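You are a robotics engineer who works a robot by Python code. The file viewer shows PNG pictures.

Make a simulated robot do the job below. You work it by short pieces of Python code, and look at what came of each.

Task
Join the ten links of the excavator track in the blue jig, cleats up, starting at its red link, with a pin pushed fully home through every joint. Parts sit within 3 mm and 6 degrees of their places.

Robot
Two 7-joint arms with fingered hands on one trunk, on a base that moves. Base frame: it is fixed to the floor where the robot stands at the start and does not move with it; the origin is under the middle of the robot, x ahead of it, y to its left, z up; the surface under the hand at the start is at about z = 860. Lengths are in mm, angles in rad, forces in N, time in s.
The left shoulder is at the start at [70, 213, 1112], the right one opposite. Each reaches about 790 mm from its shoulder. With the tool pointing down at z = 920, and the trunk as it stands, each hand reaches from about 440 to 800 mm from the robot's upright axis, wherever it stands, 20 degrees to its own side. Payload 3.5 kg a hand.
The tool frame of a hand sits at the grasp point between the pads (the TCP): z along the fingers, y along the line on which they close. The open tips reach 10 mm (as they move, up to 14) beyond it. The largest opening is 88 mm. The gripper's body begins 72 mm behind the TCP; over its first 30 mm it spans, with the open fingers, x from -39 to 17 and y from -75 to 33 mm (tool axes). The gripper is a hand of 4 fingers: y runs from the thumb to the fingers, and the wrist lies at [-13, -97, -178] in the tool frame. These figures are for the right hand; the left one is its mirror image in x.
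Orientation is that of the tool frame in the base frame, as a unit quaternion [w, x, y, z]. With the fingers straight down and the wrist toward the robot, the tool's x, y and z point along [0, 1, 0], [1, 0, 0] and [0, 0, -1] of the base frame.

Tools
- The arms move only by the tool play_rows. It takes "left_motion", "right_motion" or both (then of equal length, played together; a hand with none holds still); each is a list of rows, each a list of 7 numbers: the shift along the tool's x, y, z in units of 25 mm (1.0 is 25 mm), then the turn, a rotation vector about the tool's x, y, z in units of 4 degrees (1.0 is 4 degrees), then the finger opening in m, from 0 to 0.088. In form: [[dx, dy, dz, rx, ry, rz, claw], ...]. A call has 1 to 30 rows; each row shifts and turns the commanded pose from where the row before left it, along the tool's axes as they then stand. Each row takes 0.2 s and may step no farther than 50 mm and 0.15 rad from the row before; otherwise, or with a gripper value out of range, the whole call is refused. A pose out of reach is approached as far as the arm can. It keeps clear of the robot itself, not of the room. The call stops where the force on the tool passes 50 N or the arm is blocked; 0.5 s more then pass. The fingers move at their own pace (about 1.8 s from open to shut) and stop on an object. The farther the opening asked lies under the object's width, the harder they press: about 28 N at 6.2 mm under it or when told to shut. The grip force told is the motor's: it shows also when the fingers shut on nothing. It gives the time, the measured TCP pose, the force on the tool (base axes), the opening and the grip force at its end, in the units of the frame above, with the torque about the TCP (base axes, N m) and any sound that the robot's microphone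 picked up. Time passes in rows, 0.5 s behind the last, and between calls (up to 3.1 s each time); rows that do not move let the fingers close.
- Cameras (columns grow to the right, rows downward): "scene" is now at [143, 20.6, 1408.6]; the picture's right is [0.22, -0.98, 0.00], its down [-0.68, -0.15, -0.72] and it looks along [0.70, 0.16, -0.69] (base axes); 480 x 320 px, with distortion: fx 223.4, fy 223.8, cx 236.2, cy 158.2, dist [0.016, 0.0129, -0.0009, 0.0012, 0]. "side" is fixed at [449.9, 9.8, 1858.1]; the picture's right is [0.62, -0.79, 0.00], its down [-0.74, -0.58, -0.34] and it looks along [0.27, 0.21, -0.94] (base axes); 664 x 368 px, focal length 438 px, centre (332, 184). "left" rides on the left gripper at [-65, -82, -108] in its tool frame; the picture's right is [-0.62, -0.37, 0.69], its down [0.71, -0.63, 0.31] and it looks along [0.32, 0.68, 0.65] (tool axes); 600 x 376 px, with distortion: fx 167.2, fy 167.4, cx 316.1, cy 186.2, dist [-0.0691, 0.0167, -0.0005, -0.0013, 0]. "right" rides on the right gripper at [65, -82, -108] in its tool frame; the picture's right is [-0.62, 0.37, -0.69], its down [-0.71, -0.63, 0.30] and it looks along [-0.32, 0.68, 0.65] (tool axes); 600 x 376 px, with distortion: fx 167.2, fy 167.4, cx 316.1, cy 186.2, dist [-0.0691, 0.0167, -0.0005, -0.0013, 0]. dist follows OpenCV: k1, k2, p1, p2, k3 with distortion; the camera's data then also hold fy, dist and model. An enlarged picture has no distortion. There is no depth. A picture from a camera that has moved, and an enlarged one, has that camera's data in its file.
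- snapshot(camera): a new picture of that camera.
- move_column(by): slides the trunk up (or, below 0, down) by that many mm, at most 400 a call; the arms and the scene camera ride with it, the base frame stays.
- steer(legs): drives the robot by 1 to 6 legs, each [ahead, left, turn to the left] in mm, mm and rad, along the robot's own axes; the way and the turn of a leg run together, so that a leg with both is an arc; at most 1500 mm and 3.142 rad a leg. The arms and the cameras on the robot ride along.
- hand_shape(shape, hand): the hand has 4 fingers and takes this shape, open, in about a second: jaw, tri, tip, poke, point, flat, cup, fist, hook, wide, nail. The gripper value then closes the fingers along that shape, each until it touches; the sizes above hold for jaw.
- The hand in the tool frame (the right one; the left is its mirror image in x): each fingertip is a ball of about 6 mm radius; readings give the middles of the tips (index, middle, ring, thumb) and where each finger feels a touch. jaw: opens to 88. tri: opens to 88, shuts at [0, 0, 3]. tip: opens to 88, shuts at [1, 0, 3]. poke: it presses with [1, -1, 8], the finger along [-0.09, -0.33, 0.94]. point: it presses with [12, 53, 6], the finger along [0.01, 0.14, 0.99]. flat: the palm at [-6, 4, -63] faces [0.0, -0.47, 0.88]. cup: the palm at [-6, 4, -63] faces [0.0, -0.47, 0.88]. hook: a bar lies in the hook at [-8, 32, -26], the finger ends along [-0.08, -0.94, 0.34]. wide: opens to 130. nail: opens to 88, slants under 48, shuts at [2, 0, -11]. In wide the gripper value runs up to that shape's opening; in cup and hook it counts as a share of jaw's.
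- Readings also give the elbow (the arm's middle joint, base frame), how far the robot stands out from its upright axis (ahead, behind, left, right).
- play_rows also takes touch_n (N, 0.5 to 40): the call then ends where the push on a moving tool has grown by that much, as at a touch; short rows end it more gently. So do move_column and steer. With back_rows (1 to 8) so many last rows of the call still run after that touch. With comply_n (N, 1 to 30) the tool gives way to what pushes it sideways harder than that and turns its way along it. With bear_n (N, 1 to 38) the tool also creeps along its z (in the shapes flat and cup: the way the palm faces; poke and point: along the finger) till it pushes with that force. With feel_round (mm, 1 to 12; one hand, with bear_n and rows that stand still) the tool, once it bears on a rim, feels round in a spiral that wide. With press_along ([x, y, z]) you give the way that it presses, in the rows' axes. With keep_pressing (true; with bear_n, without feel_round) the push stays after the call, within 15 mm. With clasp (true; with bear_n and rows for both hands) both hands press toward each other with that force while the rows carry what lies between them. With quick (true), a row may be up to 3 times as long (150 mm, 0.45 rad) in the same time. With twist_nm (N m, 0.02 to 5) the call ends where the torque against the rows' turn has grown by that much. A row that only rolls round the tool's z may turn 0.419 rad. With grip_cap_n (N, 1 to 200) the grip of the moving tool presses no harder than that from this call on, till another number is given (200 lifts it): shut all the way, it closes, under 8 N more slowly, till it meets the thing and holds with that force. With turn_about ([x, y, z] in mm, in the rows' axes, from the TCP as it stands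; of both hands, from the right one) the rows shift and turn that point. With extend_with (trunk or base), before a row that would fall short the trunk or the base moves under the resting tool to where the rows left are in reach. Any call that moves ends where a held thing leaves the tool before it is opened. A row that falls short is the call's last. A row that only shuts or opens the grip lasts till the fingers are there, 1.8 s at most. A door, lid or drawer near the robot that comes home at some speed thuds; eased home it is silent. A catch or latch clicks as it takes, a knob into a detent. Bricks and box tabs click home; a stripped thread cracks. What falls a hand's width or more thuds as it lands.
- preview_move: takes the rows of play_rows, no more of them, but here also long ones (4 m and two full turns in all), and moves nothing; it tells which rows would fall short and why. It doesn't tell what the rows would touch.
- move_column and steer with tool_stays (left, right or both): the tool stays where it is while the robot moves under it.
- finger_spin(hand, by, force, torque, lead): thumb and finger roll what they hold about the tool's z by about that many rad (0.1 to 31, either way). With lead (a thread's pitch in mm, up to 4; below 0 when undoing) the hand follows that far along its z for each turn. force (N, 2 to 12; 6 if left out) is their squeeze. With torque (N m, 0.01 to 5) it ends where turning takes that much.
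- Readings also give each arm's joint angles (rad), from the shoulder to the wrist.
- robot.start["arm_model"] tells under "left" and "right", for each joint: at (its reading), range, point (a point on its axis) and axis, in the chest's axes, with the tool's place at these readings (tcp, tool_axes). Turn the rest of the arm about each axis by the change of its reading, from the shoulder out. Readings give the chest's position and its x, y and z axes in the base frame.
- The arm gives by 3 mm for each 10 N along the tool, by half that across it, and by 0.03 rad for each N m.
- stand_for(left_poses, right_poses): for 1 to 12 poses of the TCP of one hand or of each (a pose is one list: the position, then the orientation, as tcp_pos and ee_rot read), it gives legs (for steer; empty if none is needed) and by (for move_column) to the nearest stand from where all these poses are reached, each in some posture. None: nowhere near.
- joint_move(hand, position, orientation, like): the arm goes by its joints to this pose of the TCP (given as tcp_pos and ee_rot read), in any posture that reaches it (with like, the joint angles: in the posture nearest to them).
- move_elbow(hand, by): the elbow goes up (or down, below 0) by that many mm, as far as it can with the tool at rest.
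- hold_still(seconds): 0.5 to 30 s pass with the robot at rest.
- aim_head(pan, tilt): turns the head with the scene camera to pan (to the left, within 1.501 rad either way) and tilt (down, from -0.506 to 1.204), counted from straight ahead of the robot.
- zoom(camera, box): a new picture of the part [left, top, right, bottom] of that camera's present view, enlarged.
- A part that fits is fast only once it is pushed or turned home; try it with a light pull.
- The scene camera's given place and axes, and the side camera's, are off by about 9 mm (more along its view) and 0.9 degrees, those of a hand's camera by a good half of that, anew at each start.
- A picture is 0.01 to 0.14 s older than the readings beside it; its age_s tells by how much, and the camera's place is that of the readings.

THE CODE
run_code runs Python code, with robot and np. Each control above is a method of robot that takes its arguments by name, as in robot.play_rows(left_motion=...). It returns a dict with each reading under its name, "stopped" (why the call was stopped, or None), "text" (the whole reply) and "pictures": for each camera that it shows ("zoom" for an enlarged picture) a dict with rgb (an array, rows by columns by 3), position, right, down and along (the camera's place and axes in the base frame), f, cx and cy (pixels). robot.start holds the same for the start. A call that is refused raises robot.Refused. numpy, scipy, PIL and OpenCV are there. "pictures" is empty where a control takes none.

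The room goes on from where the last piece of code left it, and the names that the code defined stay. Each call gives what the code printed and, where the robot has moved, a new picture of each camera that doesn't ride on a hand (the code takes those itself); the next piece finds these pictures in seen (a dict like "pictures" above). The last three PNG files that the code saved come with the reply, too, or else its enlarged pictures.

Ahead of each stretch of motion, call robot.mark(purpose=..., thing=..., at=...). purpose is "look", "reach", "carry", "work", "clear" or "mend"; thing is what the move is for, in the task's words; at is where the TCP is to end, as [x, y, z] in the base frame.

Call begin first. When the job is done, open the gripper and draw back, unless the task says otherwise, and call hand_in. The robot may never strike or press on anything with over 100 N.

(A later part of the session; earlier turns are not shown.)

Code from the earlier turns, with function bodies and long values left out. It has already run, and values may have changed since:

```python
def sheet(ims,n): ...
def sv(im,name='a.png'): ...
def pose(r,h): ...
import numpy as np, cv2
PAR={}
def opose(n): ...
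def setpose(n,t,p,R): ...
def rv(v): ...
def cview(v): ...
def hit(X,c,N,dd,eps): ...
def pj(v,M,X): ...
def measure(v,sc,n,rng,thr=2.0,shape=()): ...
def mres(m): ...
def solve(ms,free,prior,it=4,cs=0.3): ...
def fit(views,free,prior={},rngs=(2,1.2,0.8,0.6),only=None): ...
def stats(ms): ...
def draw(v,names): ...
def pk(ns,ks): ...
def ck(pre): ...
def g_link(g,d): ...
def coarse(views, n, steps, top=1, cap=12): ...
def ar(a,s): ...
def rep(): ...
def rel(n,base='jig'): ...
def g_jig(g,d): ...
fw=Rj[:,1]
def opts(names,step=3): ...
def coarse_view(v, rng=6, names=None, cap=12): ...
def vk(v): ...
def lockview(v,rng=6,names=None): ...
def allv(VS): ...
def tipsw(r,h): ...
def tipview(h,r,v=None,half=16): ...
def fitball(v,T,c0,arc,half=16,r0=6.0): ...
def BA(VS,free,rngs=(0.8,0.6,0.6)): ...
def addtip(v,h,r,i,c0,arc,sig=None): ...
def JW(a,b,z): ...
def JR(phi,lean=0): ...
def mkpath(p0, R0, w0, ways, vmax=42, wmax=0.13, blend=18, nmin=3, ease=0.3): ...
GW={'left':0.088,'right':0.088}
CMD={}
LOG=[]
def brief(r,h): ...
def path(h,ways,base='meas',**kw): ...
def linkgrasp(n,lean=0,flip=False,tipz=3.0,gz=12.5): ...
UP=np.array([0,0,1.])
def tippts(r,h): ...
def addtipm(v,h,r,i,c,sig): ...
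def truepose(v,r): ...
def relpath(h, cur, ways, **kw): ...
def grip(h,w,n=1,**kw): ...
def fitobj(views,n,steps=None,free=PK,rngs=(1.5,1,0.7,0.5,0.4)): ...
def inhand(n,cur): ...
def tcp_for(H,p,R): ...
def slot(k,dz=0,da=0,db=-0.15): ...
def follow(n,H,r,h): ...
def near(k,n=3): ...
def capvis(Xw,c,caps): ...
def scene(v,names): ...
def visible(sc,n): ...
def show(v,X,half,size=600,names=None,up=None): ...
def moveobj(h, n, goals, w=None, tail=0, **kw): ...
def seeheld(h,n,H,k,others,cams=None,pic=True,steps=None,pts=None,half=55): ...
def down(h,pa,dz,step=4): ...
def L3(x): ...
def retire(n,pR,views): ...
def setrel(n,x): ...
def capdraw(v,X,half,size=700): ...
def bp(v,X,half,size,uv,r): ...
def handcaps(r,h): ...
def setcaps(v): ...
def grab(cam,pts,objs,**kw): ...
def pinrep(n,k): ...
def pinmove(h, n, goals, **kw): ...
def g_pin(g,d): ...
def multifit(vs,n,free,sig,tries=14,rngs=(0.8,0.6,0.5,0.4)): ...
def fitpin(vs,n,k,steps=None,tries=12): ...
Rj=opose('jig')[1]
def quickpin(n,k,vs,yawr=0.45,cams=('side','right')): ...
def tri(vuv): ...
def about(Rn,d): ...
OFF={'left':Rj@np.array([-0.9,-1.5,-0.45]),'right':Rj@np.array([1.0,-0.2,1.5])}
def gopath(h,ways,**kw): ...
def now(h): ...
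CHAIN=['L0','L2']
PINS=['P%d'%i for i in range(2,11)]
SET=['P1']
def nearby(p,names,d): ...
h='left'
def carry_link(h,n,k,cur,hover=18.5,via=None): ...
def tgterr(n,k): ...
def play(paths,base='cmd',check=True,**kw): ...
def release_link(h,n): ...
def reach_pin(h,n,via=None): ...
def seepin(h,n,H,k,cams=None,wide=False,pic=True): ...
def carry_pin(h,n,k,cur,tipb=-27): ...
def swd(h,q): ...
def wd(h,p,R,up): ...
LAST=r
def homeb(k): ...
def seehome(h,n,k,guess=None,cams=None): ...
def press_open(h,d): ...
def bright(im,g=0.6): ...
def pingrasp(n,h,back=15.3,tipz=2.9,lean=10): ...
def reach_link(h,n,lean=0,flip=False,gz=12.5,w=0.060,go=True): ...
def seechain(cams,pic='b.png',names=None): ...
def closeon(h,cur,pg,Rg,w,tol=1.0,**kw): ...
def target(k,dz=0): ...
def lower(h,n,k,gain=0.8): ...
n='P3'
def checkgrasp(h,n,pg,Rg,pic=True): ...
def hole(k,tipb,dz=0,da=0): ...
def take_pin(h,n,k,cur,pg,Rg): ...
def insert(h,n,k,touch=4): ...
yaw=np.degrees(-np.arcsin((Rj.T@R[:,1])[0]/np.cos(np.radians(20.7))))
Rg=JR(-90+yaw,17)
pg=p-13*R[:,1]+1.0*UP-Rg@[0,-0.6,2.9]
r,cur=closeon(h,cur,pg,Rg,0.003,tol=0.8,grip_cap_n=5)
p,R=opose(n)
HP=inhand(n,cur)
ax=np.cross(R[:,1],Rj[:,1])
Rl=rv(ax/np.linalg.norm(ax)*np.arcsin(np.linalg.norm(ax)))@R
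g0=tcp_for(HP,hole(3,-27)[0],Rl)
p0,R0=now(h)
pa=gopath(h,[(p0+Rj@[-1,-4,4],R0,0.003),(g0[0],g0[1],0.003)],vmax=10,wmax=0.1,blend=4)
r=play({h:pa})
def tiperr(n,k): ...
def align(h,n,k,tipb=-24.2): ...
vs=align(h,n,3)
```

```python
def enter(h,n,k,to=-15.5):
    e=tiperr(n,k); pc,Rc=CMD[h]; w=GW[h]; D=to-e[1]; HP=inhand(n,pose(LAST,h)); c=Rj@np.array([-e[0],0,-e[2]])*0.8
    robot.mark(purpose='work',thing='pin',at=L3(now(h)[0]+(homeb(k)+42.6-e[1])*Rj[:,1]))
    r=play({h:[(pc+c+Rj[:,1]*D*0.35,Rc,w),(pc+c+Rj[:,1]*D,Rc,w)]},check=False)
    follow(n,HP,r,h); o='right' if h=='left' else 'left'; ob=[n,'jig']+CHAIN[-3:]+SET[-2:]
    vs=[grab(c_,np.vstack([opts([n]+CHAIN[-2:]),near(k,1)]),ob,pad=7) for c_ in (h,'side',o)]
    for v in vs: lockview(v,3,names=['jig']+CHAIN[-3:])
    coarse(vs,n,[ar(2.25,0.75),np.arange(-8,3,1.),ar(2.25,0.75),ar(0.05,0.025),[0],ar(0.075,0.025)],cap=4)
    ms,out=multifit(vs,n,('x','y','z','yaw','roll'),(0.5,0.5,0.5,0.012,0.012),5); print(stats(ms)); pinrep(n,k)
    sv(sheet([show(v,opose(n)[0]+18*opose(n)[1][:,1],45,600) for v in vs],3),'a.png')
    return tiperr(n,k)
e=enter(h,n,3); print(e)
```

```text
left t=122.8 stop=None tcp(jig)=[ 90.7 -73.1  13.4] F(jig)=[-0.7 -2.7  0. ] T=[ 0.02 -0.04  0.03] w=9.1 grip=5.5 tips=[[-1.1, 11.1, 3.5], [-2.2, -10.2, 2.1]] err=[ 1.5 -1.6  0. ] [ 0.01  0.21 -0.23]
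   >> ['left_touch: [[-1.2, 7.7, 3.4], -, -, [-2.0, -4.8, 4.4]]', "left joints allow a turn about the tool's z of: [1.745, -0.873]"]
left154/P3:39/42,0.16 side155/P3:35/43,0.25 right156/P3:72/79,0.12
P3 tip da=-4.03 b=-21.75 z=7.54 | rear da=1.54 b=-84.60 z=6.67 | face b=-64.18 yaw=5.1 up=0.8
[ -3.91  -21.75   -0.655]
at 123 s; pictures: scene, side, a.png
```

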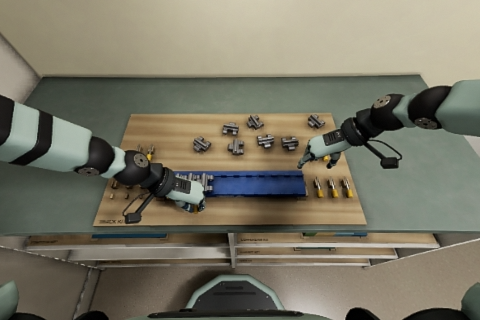

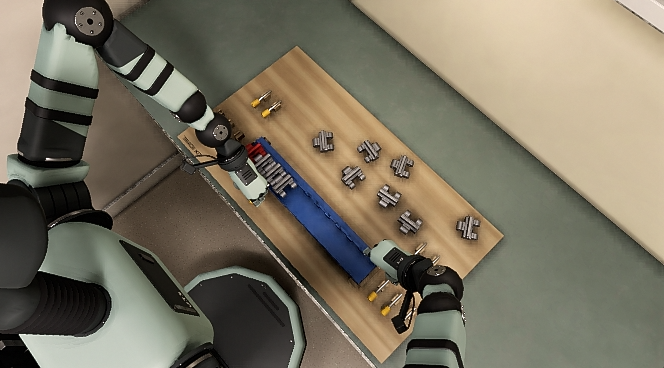

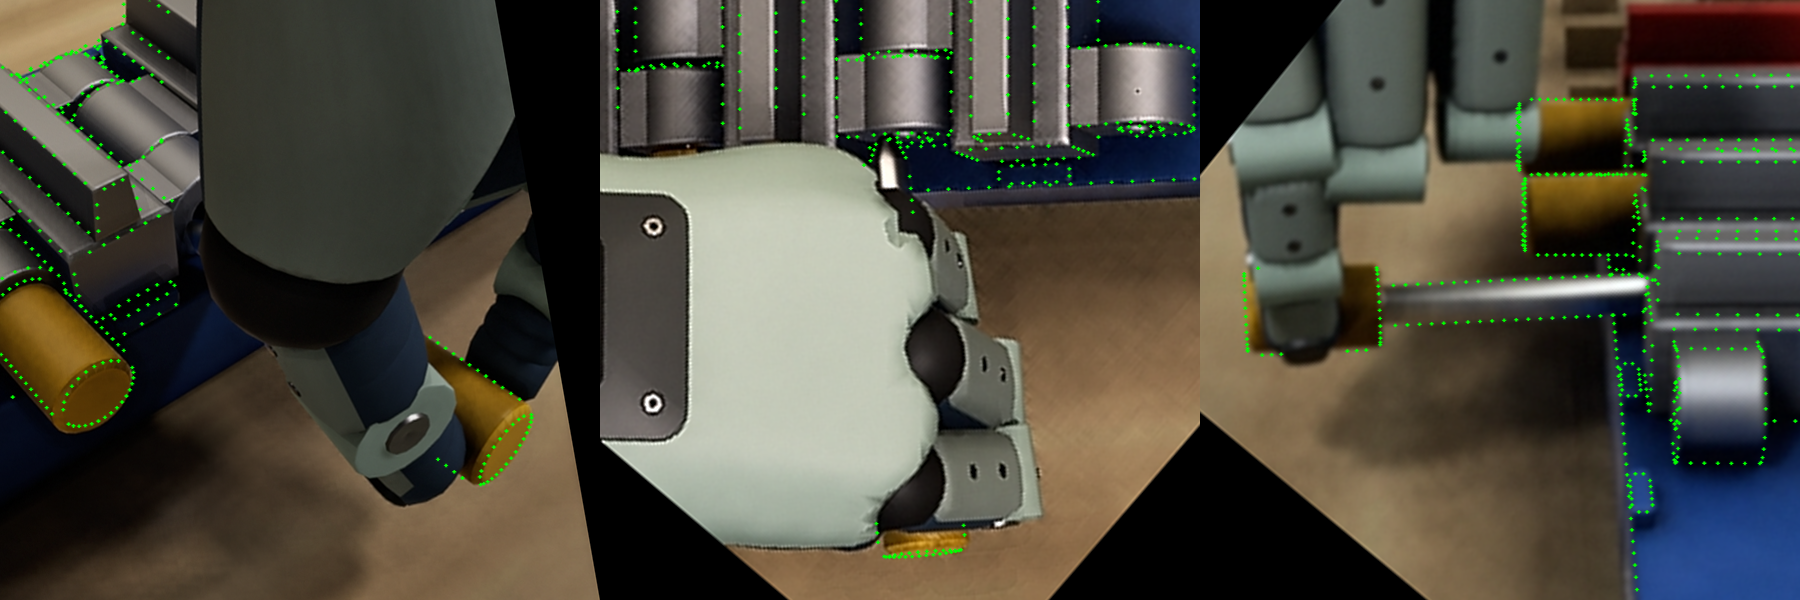

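```python
ob=[n,'jig']+CHAIN+SET
vv=[grab(c_,np.vstack([opts(CHAIN[-2:]),near(3,2)]),ob,pad=7) for c_ in (h,'side','scene','right')]
for v in vv: lockview(v,3,names=['jig']+CHAIN[-3:])
X=JW(90,-22,8)
sv(sheet([bright(show(v,X,14,600,names=[])) for v in vv],2),'a.png')
sv(sheet([bright(show(v,X,14,600)) for v in vs],3),'b.png')
print(LAST['left_joint angles'],[l['left_joint angles'] for l in LOG[-3:]])
```

```text
[2.262, 0.433, 0.257, 2.239, -0.182, -0.173, -1.655] [[2.258, 0.429, 0.257, 2.262, -0.18, -0.169, -1.674], [2.267, 0.44, 0.25, 2.267, -0.18, -0.152, -1.667], [2.262, 0.433, 0.257, 2.239, -0.182, -0.173, -1.655]]
at 123 s; pictures: a.png, b.png
```

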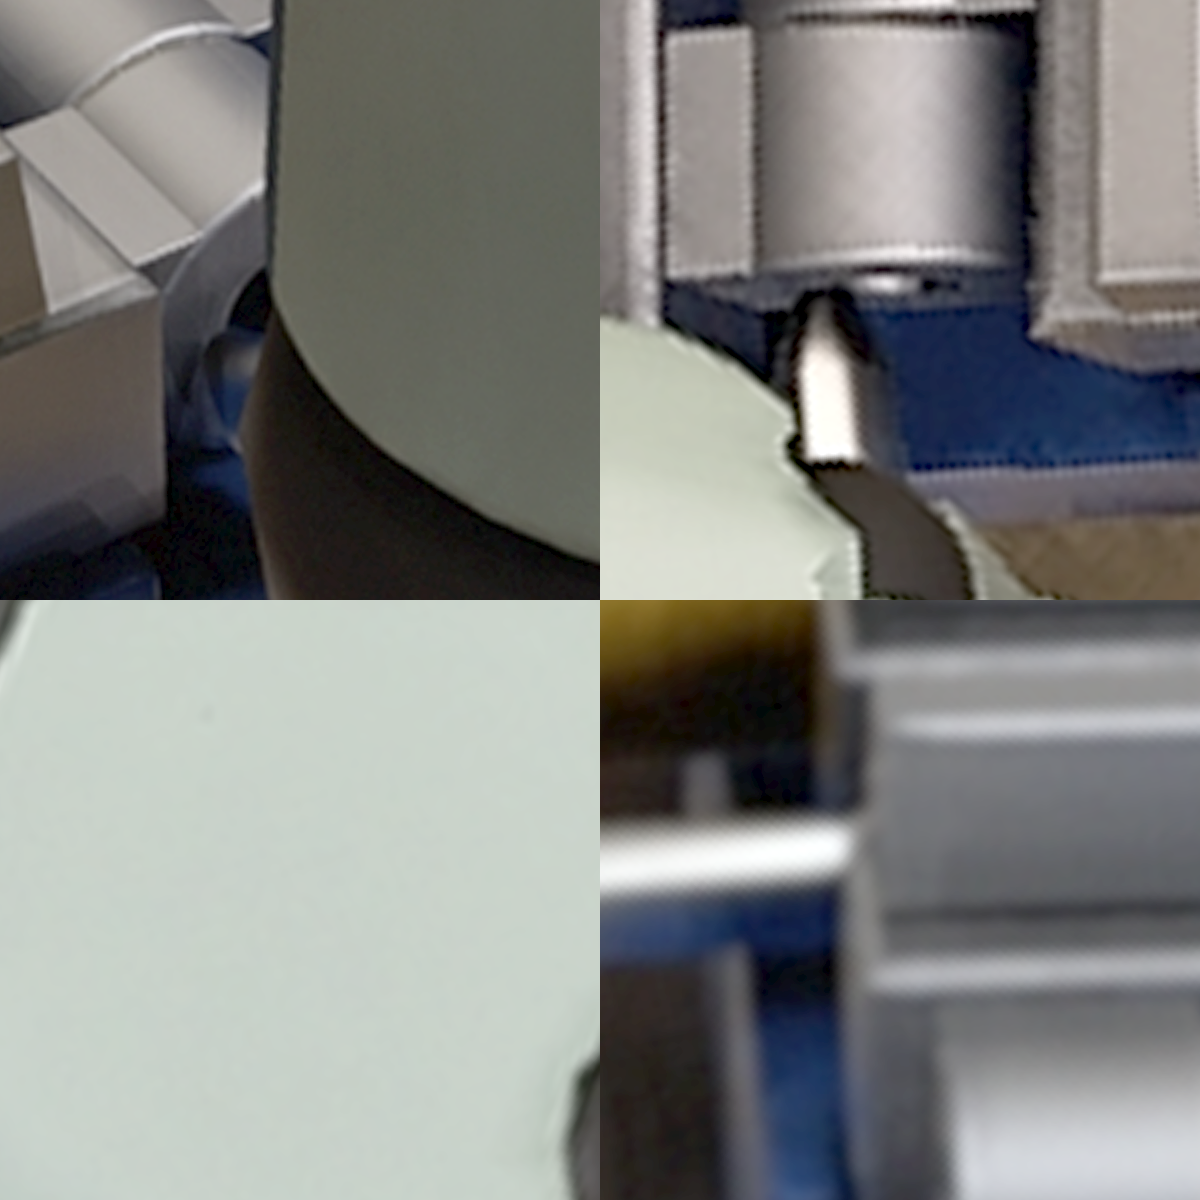

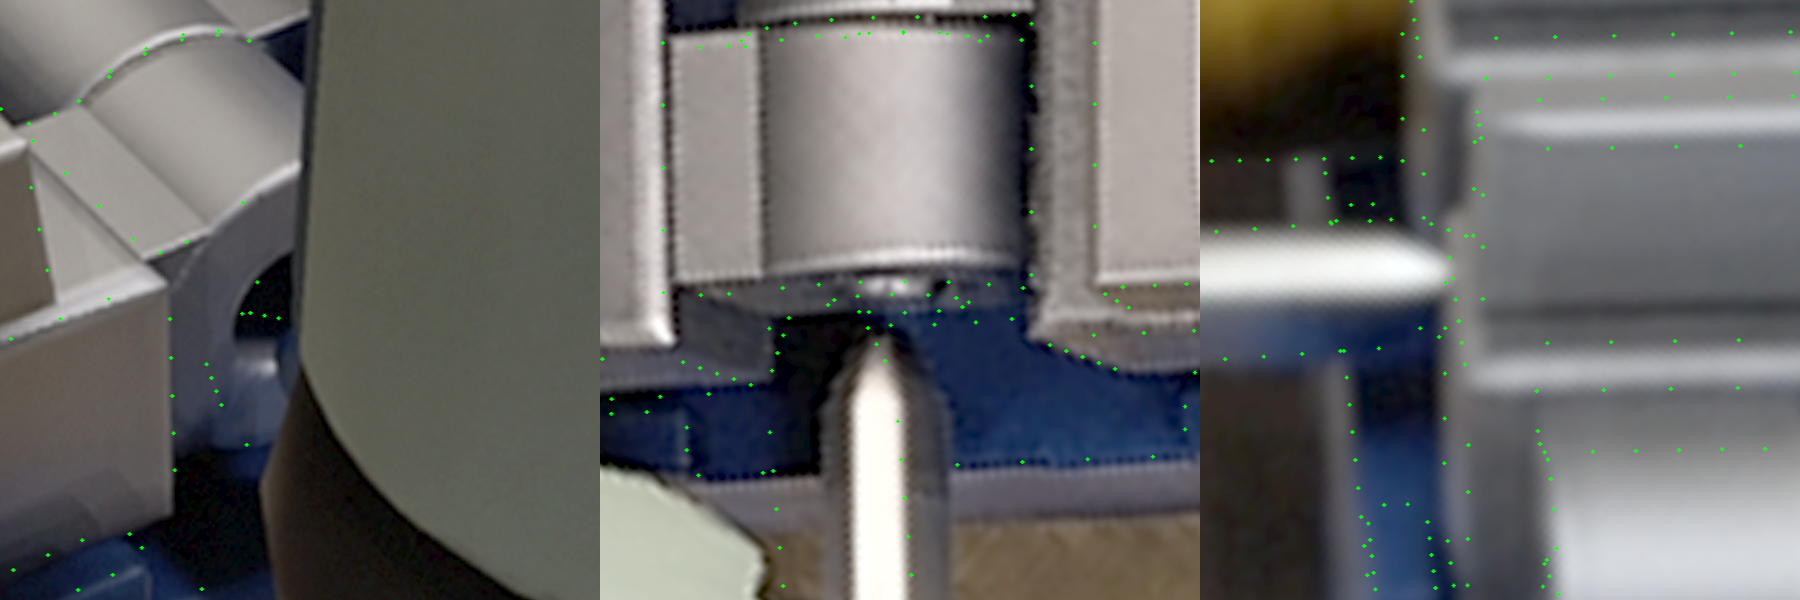

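```python
pc,Rc=CMD[h]; robot.mark(purpose='mend',thing='pin',at=L3(now(h)[0]-6*Rj[:,1]))
r=play({h:[(pc-3*Rj[:,1],Rc,GW[h]),(pc-6*Rj[:,1],Rc,GW[h])]},check=False)
setpose(n,'pin',hole(3,-25)[0],Rj)
def track(n,k,ref,cams):
    v2=[]
    for c in cams:
        v=grab(c,opts([n])[::3],[n,'jig']+CHAIN[-3:]+SET[-1:],pad=9); src_=[x for x in ref if x['cam']==c][0]
        for a,b in zip(vk(v),vk(src_)): PAR[a]=PAR[b]
        v2.append(v)
    p,R=opose(n); c=p-10*R[:,1]; res_=[]
    for y in (0,-0.05,0.05):
        R2=rv([0,0,y])@R; setpose(n,'pin',c+10*R2[:,1],R2)
        coarse(v2,n,[ar(1.5,0.5),ar(2,1),ar(1,0.5),ar(0.02,0.02),[0],ar(0.03,0.015)],cap=4)
        ms,out=multifit(v2,n,('x','y','z','yaw','roll'),(0.4,0.4,0.4,0.01,0.01),2); res_.append((max(out),opose(n)))
    b=max(res_,key=lambda x:x[0]); setpose(n,'pin',*b[1]); print('t=%.1f'%LAST['time_s'],b[0],LAST[h+'_finger_force'],end=' '); pinrep(n,k); return v2
ref=seepin(h,n,inhand(n,pose(LAST,h)),3,cams=['side','right'],wide=True,pic=False)
for i in range(10):
    LAST=robot.hold_still(seconds=0.5); v2=track(n,3,ref,['side','right'])
sv(sheet([show(v,opose(n)[0]+15*fw,45,600) for v in v2],2),'a.png')
```

```text
left t=123.5 stop=None tcp(jig)=[ 90.5 -77.3  13.5] F(jig)=[ 0.  -0.2  0. ] T=[-0.    0.02  0.04] w=8.9 grip=5.5 tips=[[-1.1, 11.1, 3.5], [0.3, -8.8, 2.3]] err=[1.3 0.2 0.1] [ 0.02  0.1  -0.11]
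   >> ['left_touch: [[-0.2, 7.2, 4.5], -, -, [0.1, -5.1, 4.3]]', "left joints allow a turn about the tool's z of: [1.745, -0.698]"]
[np.float64(73.0), np.float64(79.3), np.float64(79.3), np.float64(62.2), np.float64(56.1)] side161/P3:38/51,0.13 right162/P3:85/91,0.20
P3 tip da=1.61 b=-24.17 z=6.60 | rear da=0.24 b=-87.25 z=6.60 | face b=-66.76 yaw=-1.2 up=-0.0
hole da [-0.121  0.     8.2  ]
t=124.0 82.6 5.0 P3 tip da=1.76 b=-24.30 z=6.60 | rear da=0.33 b=-87.38 z=6.76 | face b=-66.89 yaw=-1.3 up=-0.1
t=124.5 76.4 5.0 P3 tip da=1.74 b=-24.42 z=6.67 | rear da=0.72 b=-87.51 z=6.85 | face b=-67.01 yaw=-0.9 up=-0.2
t=125.0 79.0 4.9 P3 tip da=1.70 b=-24.44 z=6.53 | rear da=0.74 b=-87.53 z=6.90 | face b=-67.03 yaw=-0.9 up=-0.3
t=125.5 81.3 5.8 P3 tip da=1.79 b=-24.51 z=6.65 | rear da=-0.07 b=-87.58 z=6.60 | face b=-67.09 yaw=-1.7 up=0.0
t=126.1 83.3 5.0 P3 tip da=1.81 b=-24.51 z=6.62 | rear da=0.17 b=-87.59 z=6.73 | face b=-67.10 yaw=-1.5 up=-0.1
t=126.6 80.0 5.0 P3 tip da=1.55 b=-24.59 z=6.60 | rear da=0.42 b=-87.68 z=6.85 | face b=-67.18 yaw=-1.0 up=-0.2
t=127.1 79.7 4.9 P3 tip da=0.50 b=-24.63 z=6.28 | rear da=0.25 b=-87.72 z=6.89 | face b=-67.23 yaw=-0.2 up=-0.6
t=127.6 78.6 5.1 P3 tip da=0.50 b=-24.75 z=6.31 | rear da=0.91 b=-87.84 z=7.14 | face b=-67.34 yaw=0.4 up=-0.7
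t=128.1 80.4 5.6 P3 tip da=0.51 b=-24.67 z=6.32 | rear da=0.85 b=-87.76 z=7.03 | face b=-67.27 yaw=0.3 up=-0.7
t=128.6 75.3 4.7 P3 tip da=0.56 b=-24.76 z=6.33 | rear da=0.64 b=-87.86 z=6.97 | face b=-67.36 yaw=0.1 up=-0.6
at 129 s; pictures: scene, side, a.png
```

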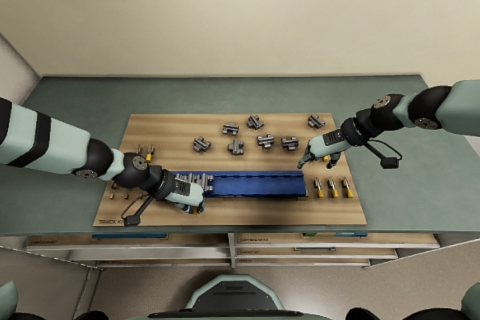

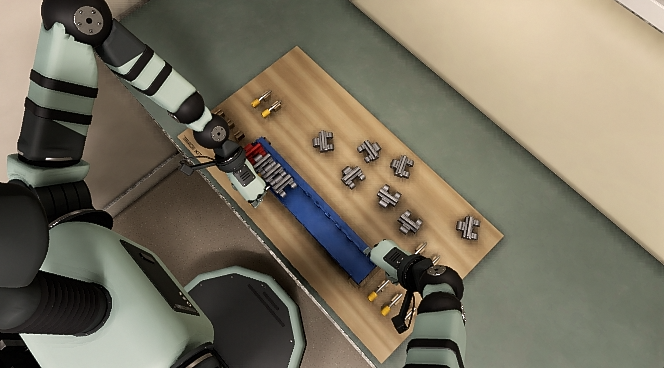

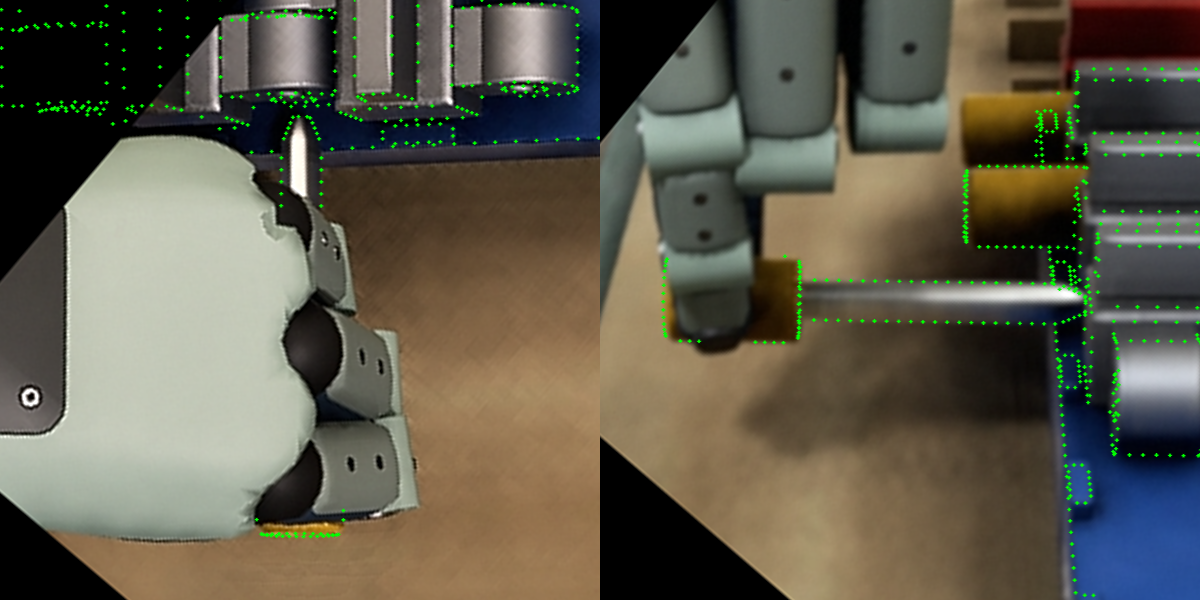

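```python
import inspect
h='left'; n='P3'; k=3
HP=inhand(n,pose(LAST,h))
vs=seepin(h,n,HP,k,cams=[h,'side','right','scene'])
print(tiperr(n,k)); print(rel('L1'),rel('L3'))
print(LAST['text'][:1500])
```

```text
[np.float64(117.9), np.float64(126.9), np.float64(114.0)] left183/P3:22/41,0.15 side184/P3:43/51,0.16 right185/P3:94/101,0.17 scene186/P3:51/52,0.13
P3 tip da=0.49 b=-24.68 z=6.31 | rear da=1.07 b=-87.76 z=7.42 | face b=-67.27 yaw=0.5 up=-1.0
hole da [-0.121  0.     8.2  ]
[  0.611 -24.676  -1.889]
[71.715 -0.285 -0.144  0.463 -0.096 -0.159] [108.26   -0.151  -0.505   0.191  -0.118  -0.472]
time_s: 128.6
left_tcp_pos: [581.6, 353.2, 903.4]
left_ee_rot: [0.006, 0.997, -0.072, -0.027]
left_ft_force: [-0.3, -0.9, -0.6]
left_mean force: [0.08, -0.11, 0.08]
left_wrist_torque: [0.0, 0.01, 0.0]
left_gripper_width: 8.8
left_finger_force: 4.7
left_shape: tip
left_fingertips: [[-0.7, 10.0, 3.1], [6.0, -2.4, -48.4], [21.1, -3.8, -55.4], [-0.9, -10.3, 1.8]]
left_touch: [[-1.1, 7.1, 3.4], -, -, [-1.1, -5.8, 4.3]]
left_joint angles: [2.267, 0.438, 0.25, 2.26, -0.182, -0.157, -1.663]
left_elbow: [577.5, 594.0, 1335.5]
right_tcp_pos: [627.6, 32.3, 960.0]
right_ee_rot: [-0.001, 0.08, 0.997, 0.002]
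right_ft_force: [-0.5, -0.4, -0.5]
right_mean force: [0.14, 0.14, 0.03]
right_wrist_torque: [-0.02, -0.02, -0.01]
right_gripper_width: 63.1
right_finger_force: 0.1
right_shape: tip
right_fingertips: [[0.4, 37.8, 3.8], [-7.9, -2.7, -38.7], [-21.3, -5.6, -46.3], [-0.2, -38.1, 2.3]]
right_joint angles: [2.416, 0.731, 0.246, 1.899, 0.101, -0.682, -1.887]
right_elbow: [404.3, -123.7, 1333.9]
trunk travel left (down, up): [-746.0, 94.0]
robot x, y, heading: [233.5, 317.0, -0.165]
stands out: [495.0, 265.0, 398.0, 481.0]
chest position: [235.9, 312.6, 1183.3]
chest axes: [[0.9872, -0.1597, -0.003], [0.1597, 0.9872, 0.0005], [0.0029, -0.0009, 1.0]]
head pan, tilt: [0.0, 1.0]
at 129 s; pictures: a.png
```

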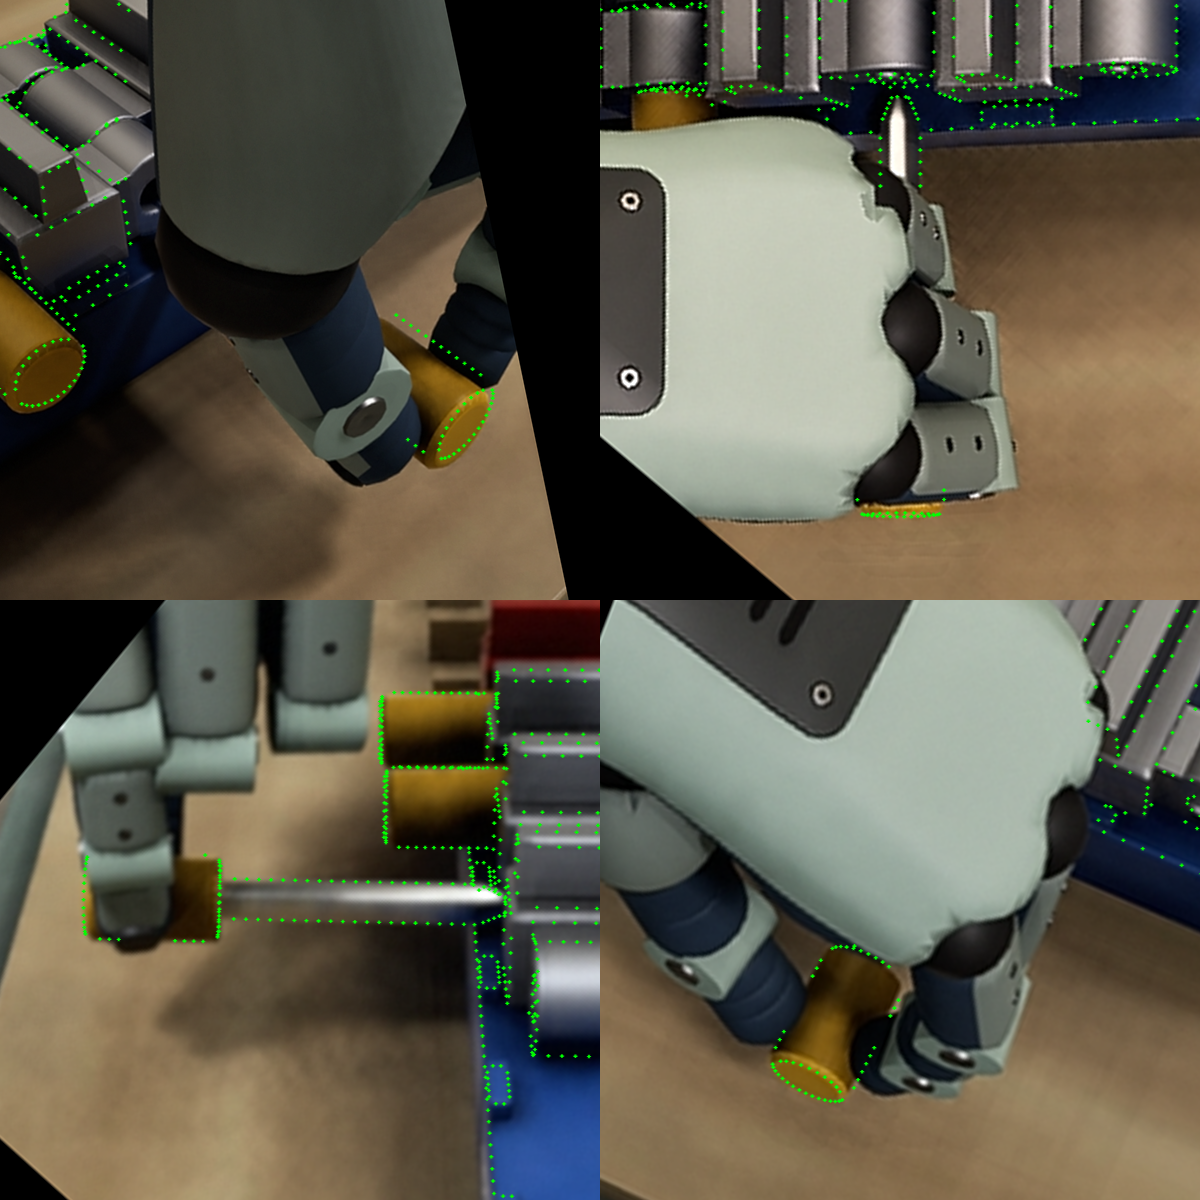

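```python
print({k_:v for k_,v in PAR.items() if k_.startswith(('pin.','link.','jig.'))})
for x in ['L0','L2','L1','L3','P1','P2']: print(x,rel(x))
X=hole(k,-22)[0]+42.6*Rj[:,1]
ims=[]
for v in vs[:3]:
    ims.append(show(v,X,14,500,names=[])); 
for v in vs[:3]:
    ims.append(show(v,X,14,500))
sv(sheet(ims,3),'a.png')
for v in vs: 
    w=cview(v); d=Rj.T@(np.array(w['position'])-X); print(v['cam'],d, np.degrees(np.arctan2(d[2],np.hypot(d[0],d[1]))))
```

```text
{'jig.x': np.float64(672.8198099333578), 'jig.y': np.float64(429.80993726102645), 'jig.z': np.float64(21.53101308046012), 'jig.yaw': np.float64(-1.7339252710379018), 'jig.pitch': 0.0, 'jig.roll': 0.0}
L0 [-0.037 -0.014  0.709 -0.046  0.     0.   ]
L2 [36.21  -0.161 -0.132  0.592 -0.13   0.059]
L1 [71.715 -0.285 -0.144  0.463 -0.096 -0.159]
L3 [108.26   -0.151  -0.505   0.191  -0.118  -0.472]
P1 [ 17.793 -23.088   7.953   0.      0.      0.   ]
P2 [ 54.992 -22.325   8.112   0.      0.      0.   ]
left [ -73.076 -112.997  111.48 ] 39.639487087920635
side [ 350.828 -128.85   958.939] 68.7069163669772
right [393.587 -22.65  166.58 ] 22.905861065793992
scene [ 107.519 -257.248  560.102] 63.536340507316105
at 129 s; pictures: a.png
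```

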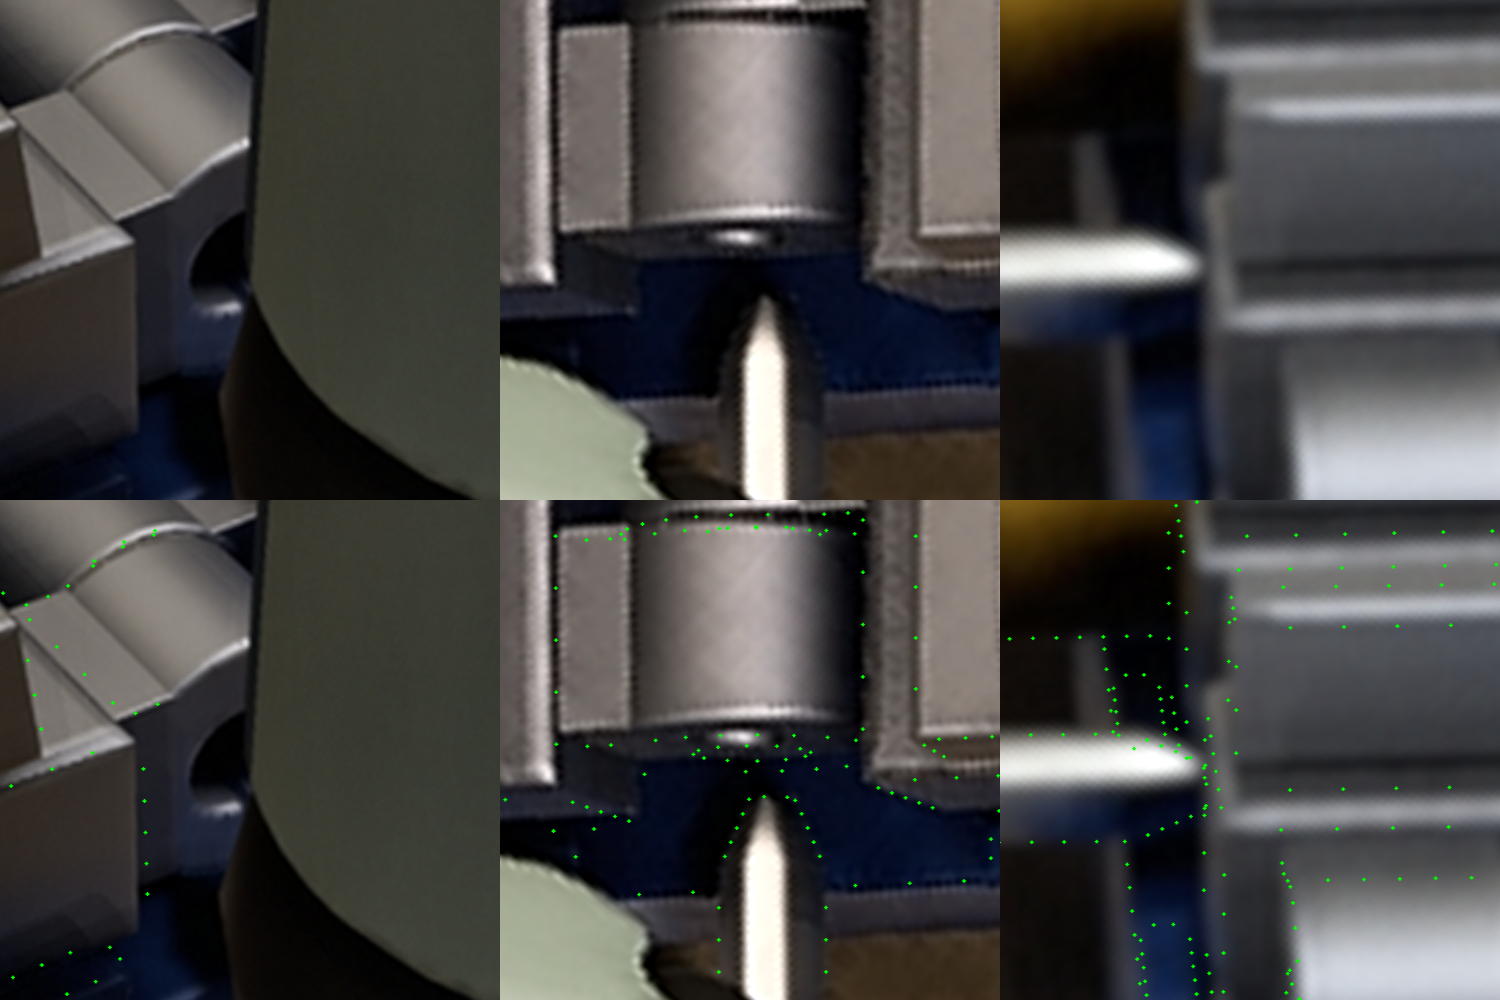

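```python
robot.mark(purpose='mend',thing='pin',at=L3(now(h)[0]+Rj@[-0.6,1.3,1.8]))
def align(h,n,k,tipb=-23.4,dz=-0.1):
    # shift only, no turn: the tip goes onto the hole's axis
    e=tiperr(n,k); pc,Rc=CMD[h]; w=GW[h]; HP=inhand(n,pose(LAST,h)); c=Rj@np.array([-e[0],tipb-e[1],dz-e[2]])
    r=play({h:[(pc+0.6*c,Rc,w),(pc+c,Rc,w)]},check=False)
    vs=seepin(h,n,HP,k,cams=[h,'side','right' if h=='left' else 'left']); print('tip off hole',tiperr(n,k)); return vs
vs=align(h,n,k)
X=hole(k,-22)[0]+42.6*Rj[:,1]
sv(sheet([show(v,X,14,500,names=[]) for v in vs]+[show(v,X,14,500) for v in vs],3),'b.png')
```

```text
left t=129.2 stop=None tcp(jig)=[ 88.6 -77.9  16.1] F(jig)=[-0.8  0.3  0.2] T=[-0.02  0.02 -0.04] w=8.8 grip=4.9 tips=[[-0.7, 10.0, 3.1], [-0.9, -10.3, 1.8]] err=[ 0.1 -1.7  0.9] [ 0.02  0.1  -0.11]
   >> ['left_touch: [[-0.7, 6.5, 4.0], -, -, [-1.1, -5.1, 3.6]]', "left joints allow a turn about the tool's z of: [1.745, -0.698]"]
[np.float64(104.7), np.float64(105.5), np.float64(105.1)] left187/P3:40/40,0.06 side188/P3:44/51,0.36 right189/P3:91/100,0.18
P3 tip da=-1.81 b=-23.59 z=7.43 | rear da=-0.60 b=-86.68 z=7.86 | face b=-66.18 yaw=1.1 up=-0.4
hole da [-0.121  0.     8.2  ]
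tip off hole [ -1.692 -23.591  -0.772]
at 129 s; pictures: scene, side, a.png, b.png
```

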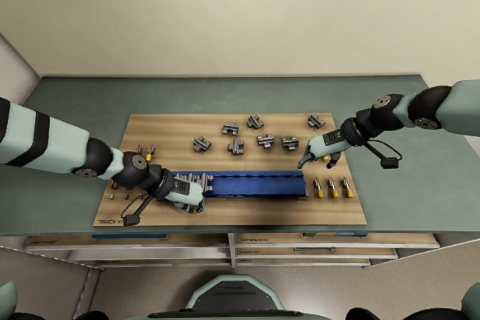

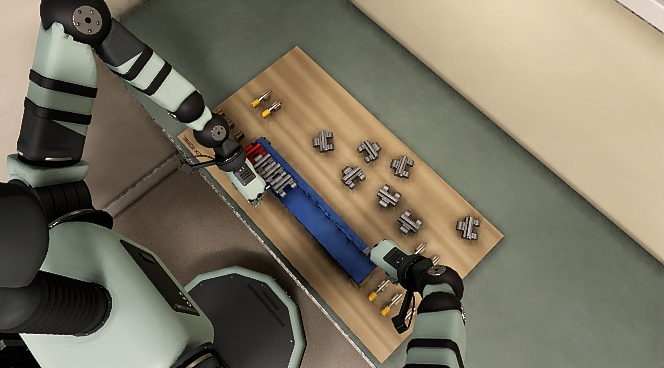

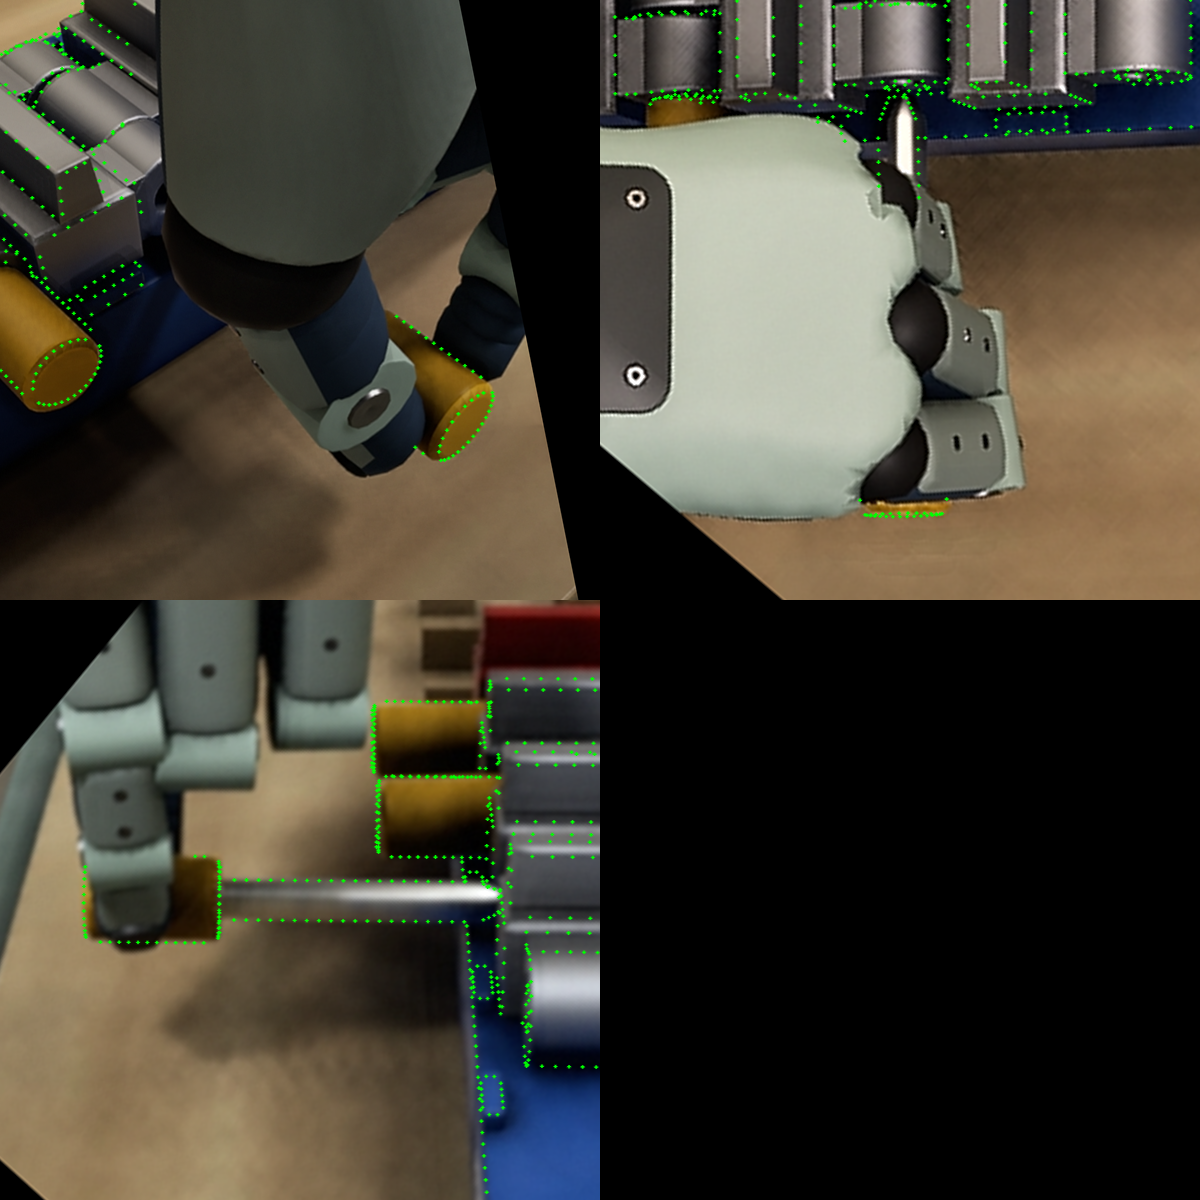

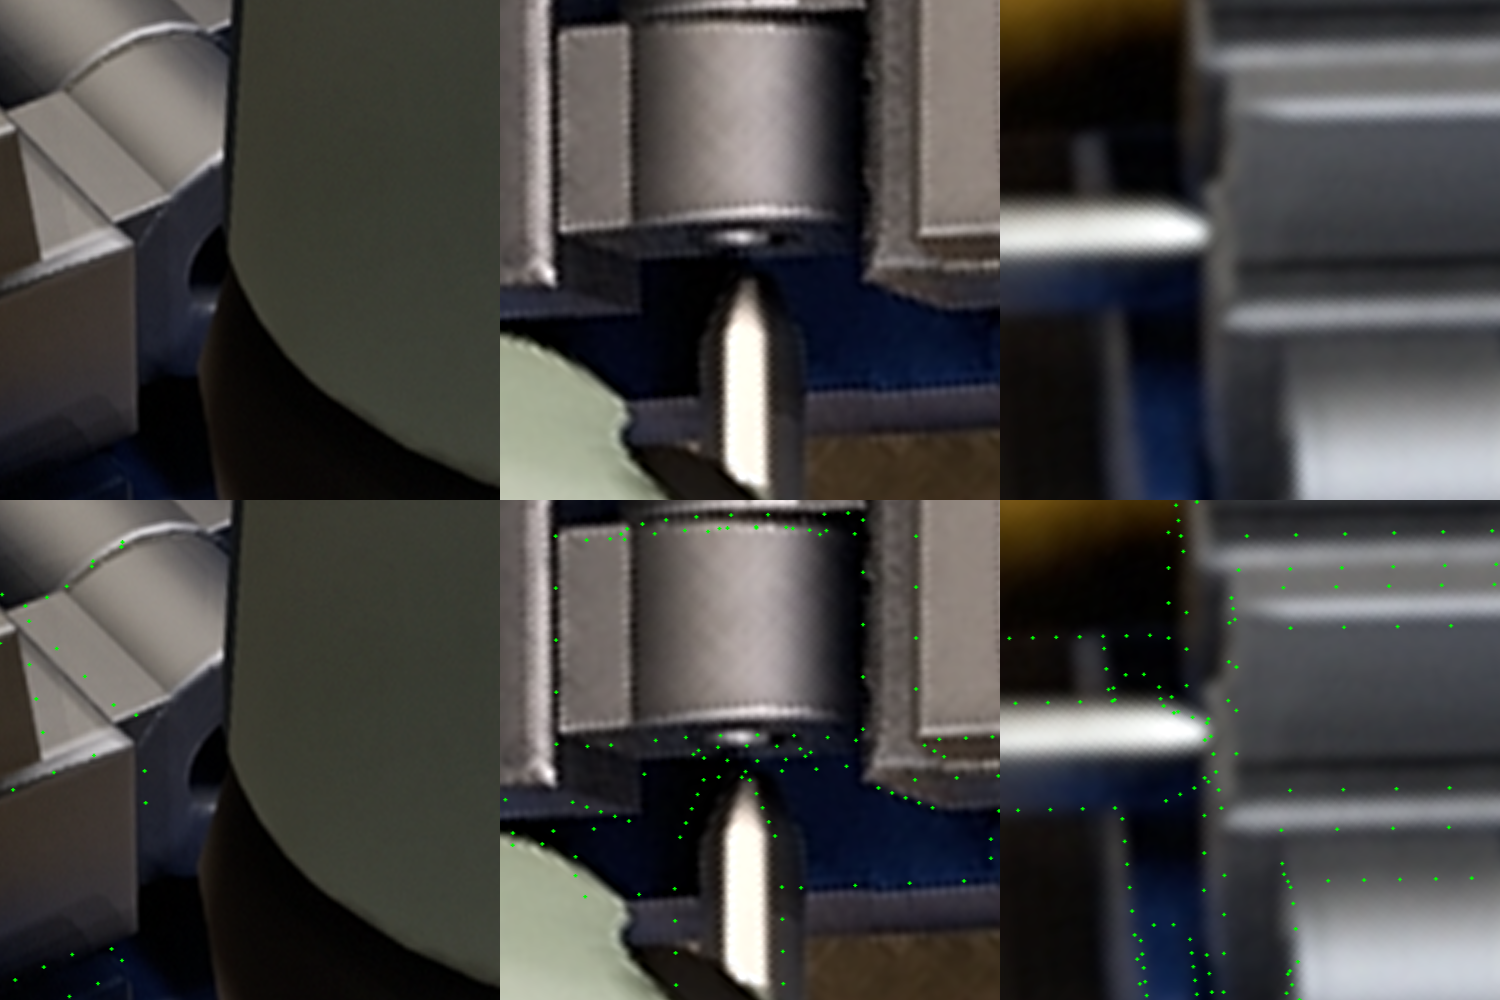

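```python
p_,R_=opose(n); 
# true pose from the enlarged pictures
tip=hole(k,-23.59)[0]+42.6*Rj[:,1]+Rj@[0.0,0,-0.35]; rear=JW(36*k-18+0.3,-86.7,8.1); d=(tip-rear)/np.linalg.norm(tip-rear)
ax=np.cross(R_[:,1],d); setpose(n,'pin',tip-42.6*d,rv(ax)@R_); pinrep(n,k)
e=enter(h,n,k); print(e)
```

```text
P3 tip da=-0.12 b=-23.59 z=7.85 | rear da=0.30 b=-86.69 z=8.10 | face b=-66.19 yaw=0.4 up=-0.2
left t=130.0 stop=None tcp(jig)=[ 88.6 -68.6  16.5] F(jig)=[-0.3  0.   0.1] T=[-0.02 -0.   -0.01] w=8.8 grip=5.2 tips=[[-0.7, 10.0, 3.1], [-0.9, -10.3, 1.8]] err=[ 0.1 -0.5  1. ] [-0.11  0.2  -0.23]
   >> ['left_touch: [[-1.1, 7.4, 3.7], -, -, [-1.1, -5.7, 3.3]]', "left joints allow a turn about the tool's z of: [1.745, -0.873]"]
left190/P3:40/42,0.08 side191/P3:30/39,0.37 right192/P3:80/90,0.21
P3 tip da=-1.46 b=-15.96 z=7.27 | rear da=-0.58 b=-79.05 z=8.55 | face b=-58.55 yaw=0.8 up=-1.2
[ -1.341 -15.965  -0.93 ]
at 130 s; pictures: scene, side, a.png
```

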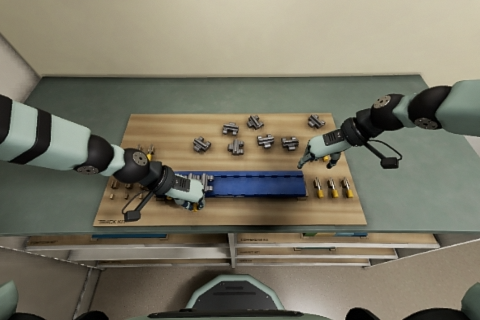

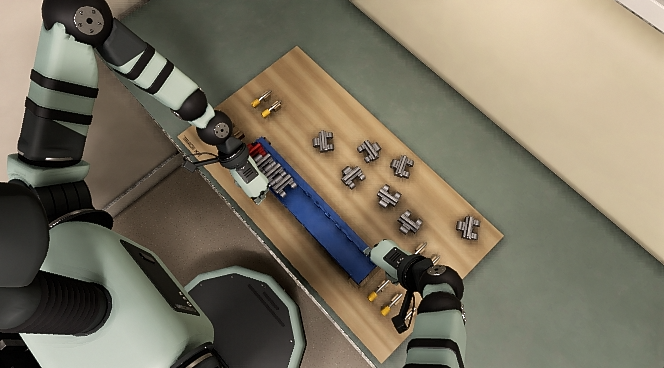

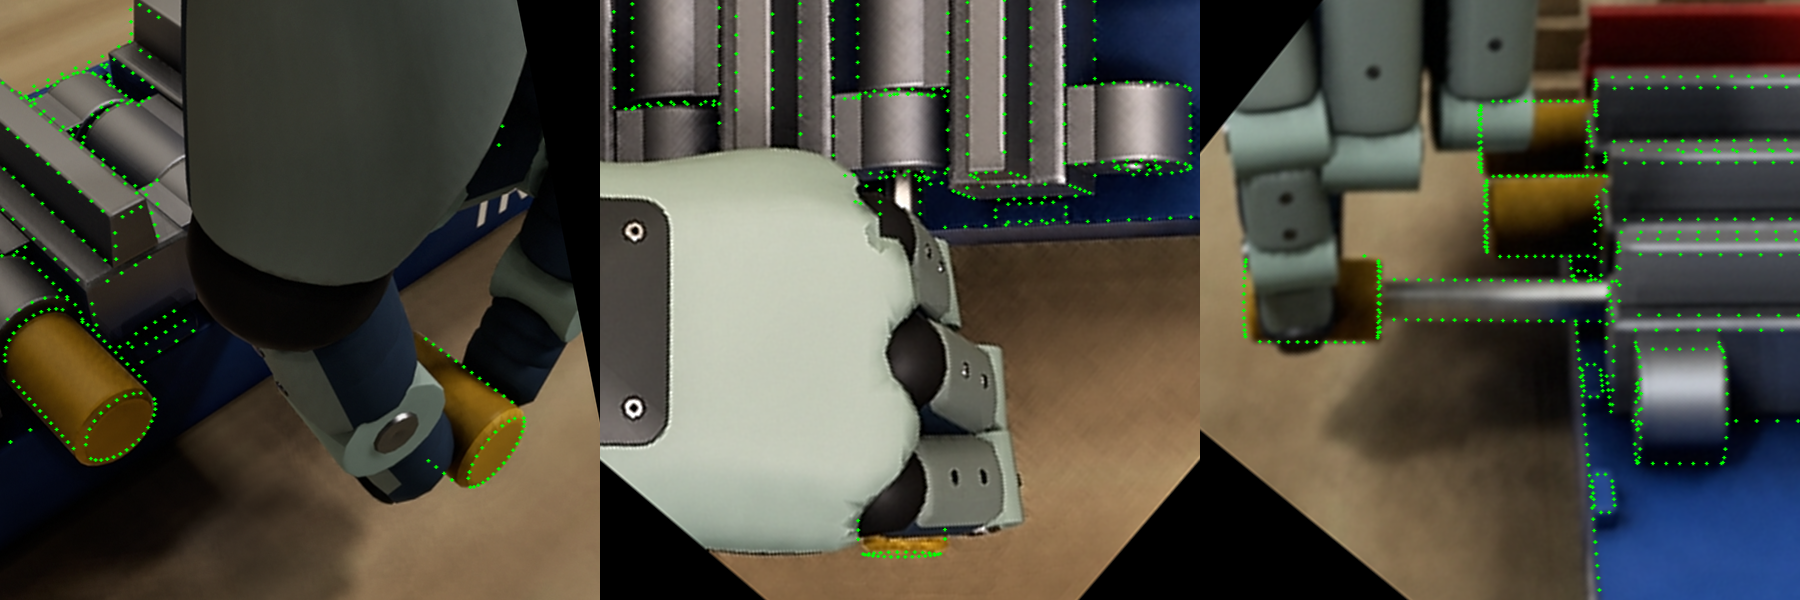

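```python
def slide(h,n,k,tipb,touch=3,rest=2.0):
    pc,Rc=CMD[h]; w=GW[h]; D=homeb(k)+42.6-tipb-rest; N=int(np.ceil(D/4.9))
    pa=[(pc+d*Rj[:,1],Rc,w) for d in np.linspace(0,D,N+1)[1:]]
    robot.mark(purpose='work',thing='pin',at=L3(now(h)[0]+(D+rest)*Rj[:,1]))
    p0=pose(LAST,h)[0]; r=play({h:pa},touch_n=touch); print('travel %.1f of %.1f'%((pose(r,h)[0]-p0)@Rj[:,1],D)); return r
r=slide(h,n,k,-16.0)
vs=seehome(h,n,k,homeb(k)-2)
```

```text
left t=132.1 stop=None tcp(jig)=[ 89.7 -34.7  14.5] F(jig)=[-1.   0.3  0.3] T=[-0.01  0.01  0.01] w=8.8 grip=4.9 tips=[[-0.7, 10.0, 3.1], [-0.9, -10.3, 1.8]] err=[ 1.2 -1.1 -1. ] [-0.11  0.2  -0.23]
   >> ['left_touch: [[-0.7, 6.8, 3.6], -, -, [-1.3, -4.9, 3.6]]', "left joints allow a turn about the tool's z of: [1.745, -1.745]"]
travel 33.9 of 34.5
left193/P3:39/40,0.06 side194/P3:28/30,0.07 right195/P3:31/39,0.23
P3 face [ -0.155 -23.3     8.306] home -22.14
at 132 s; pictures: scene, side, a.png
```

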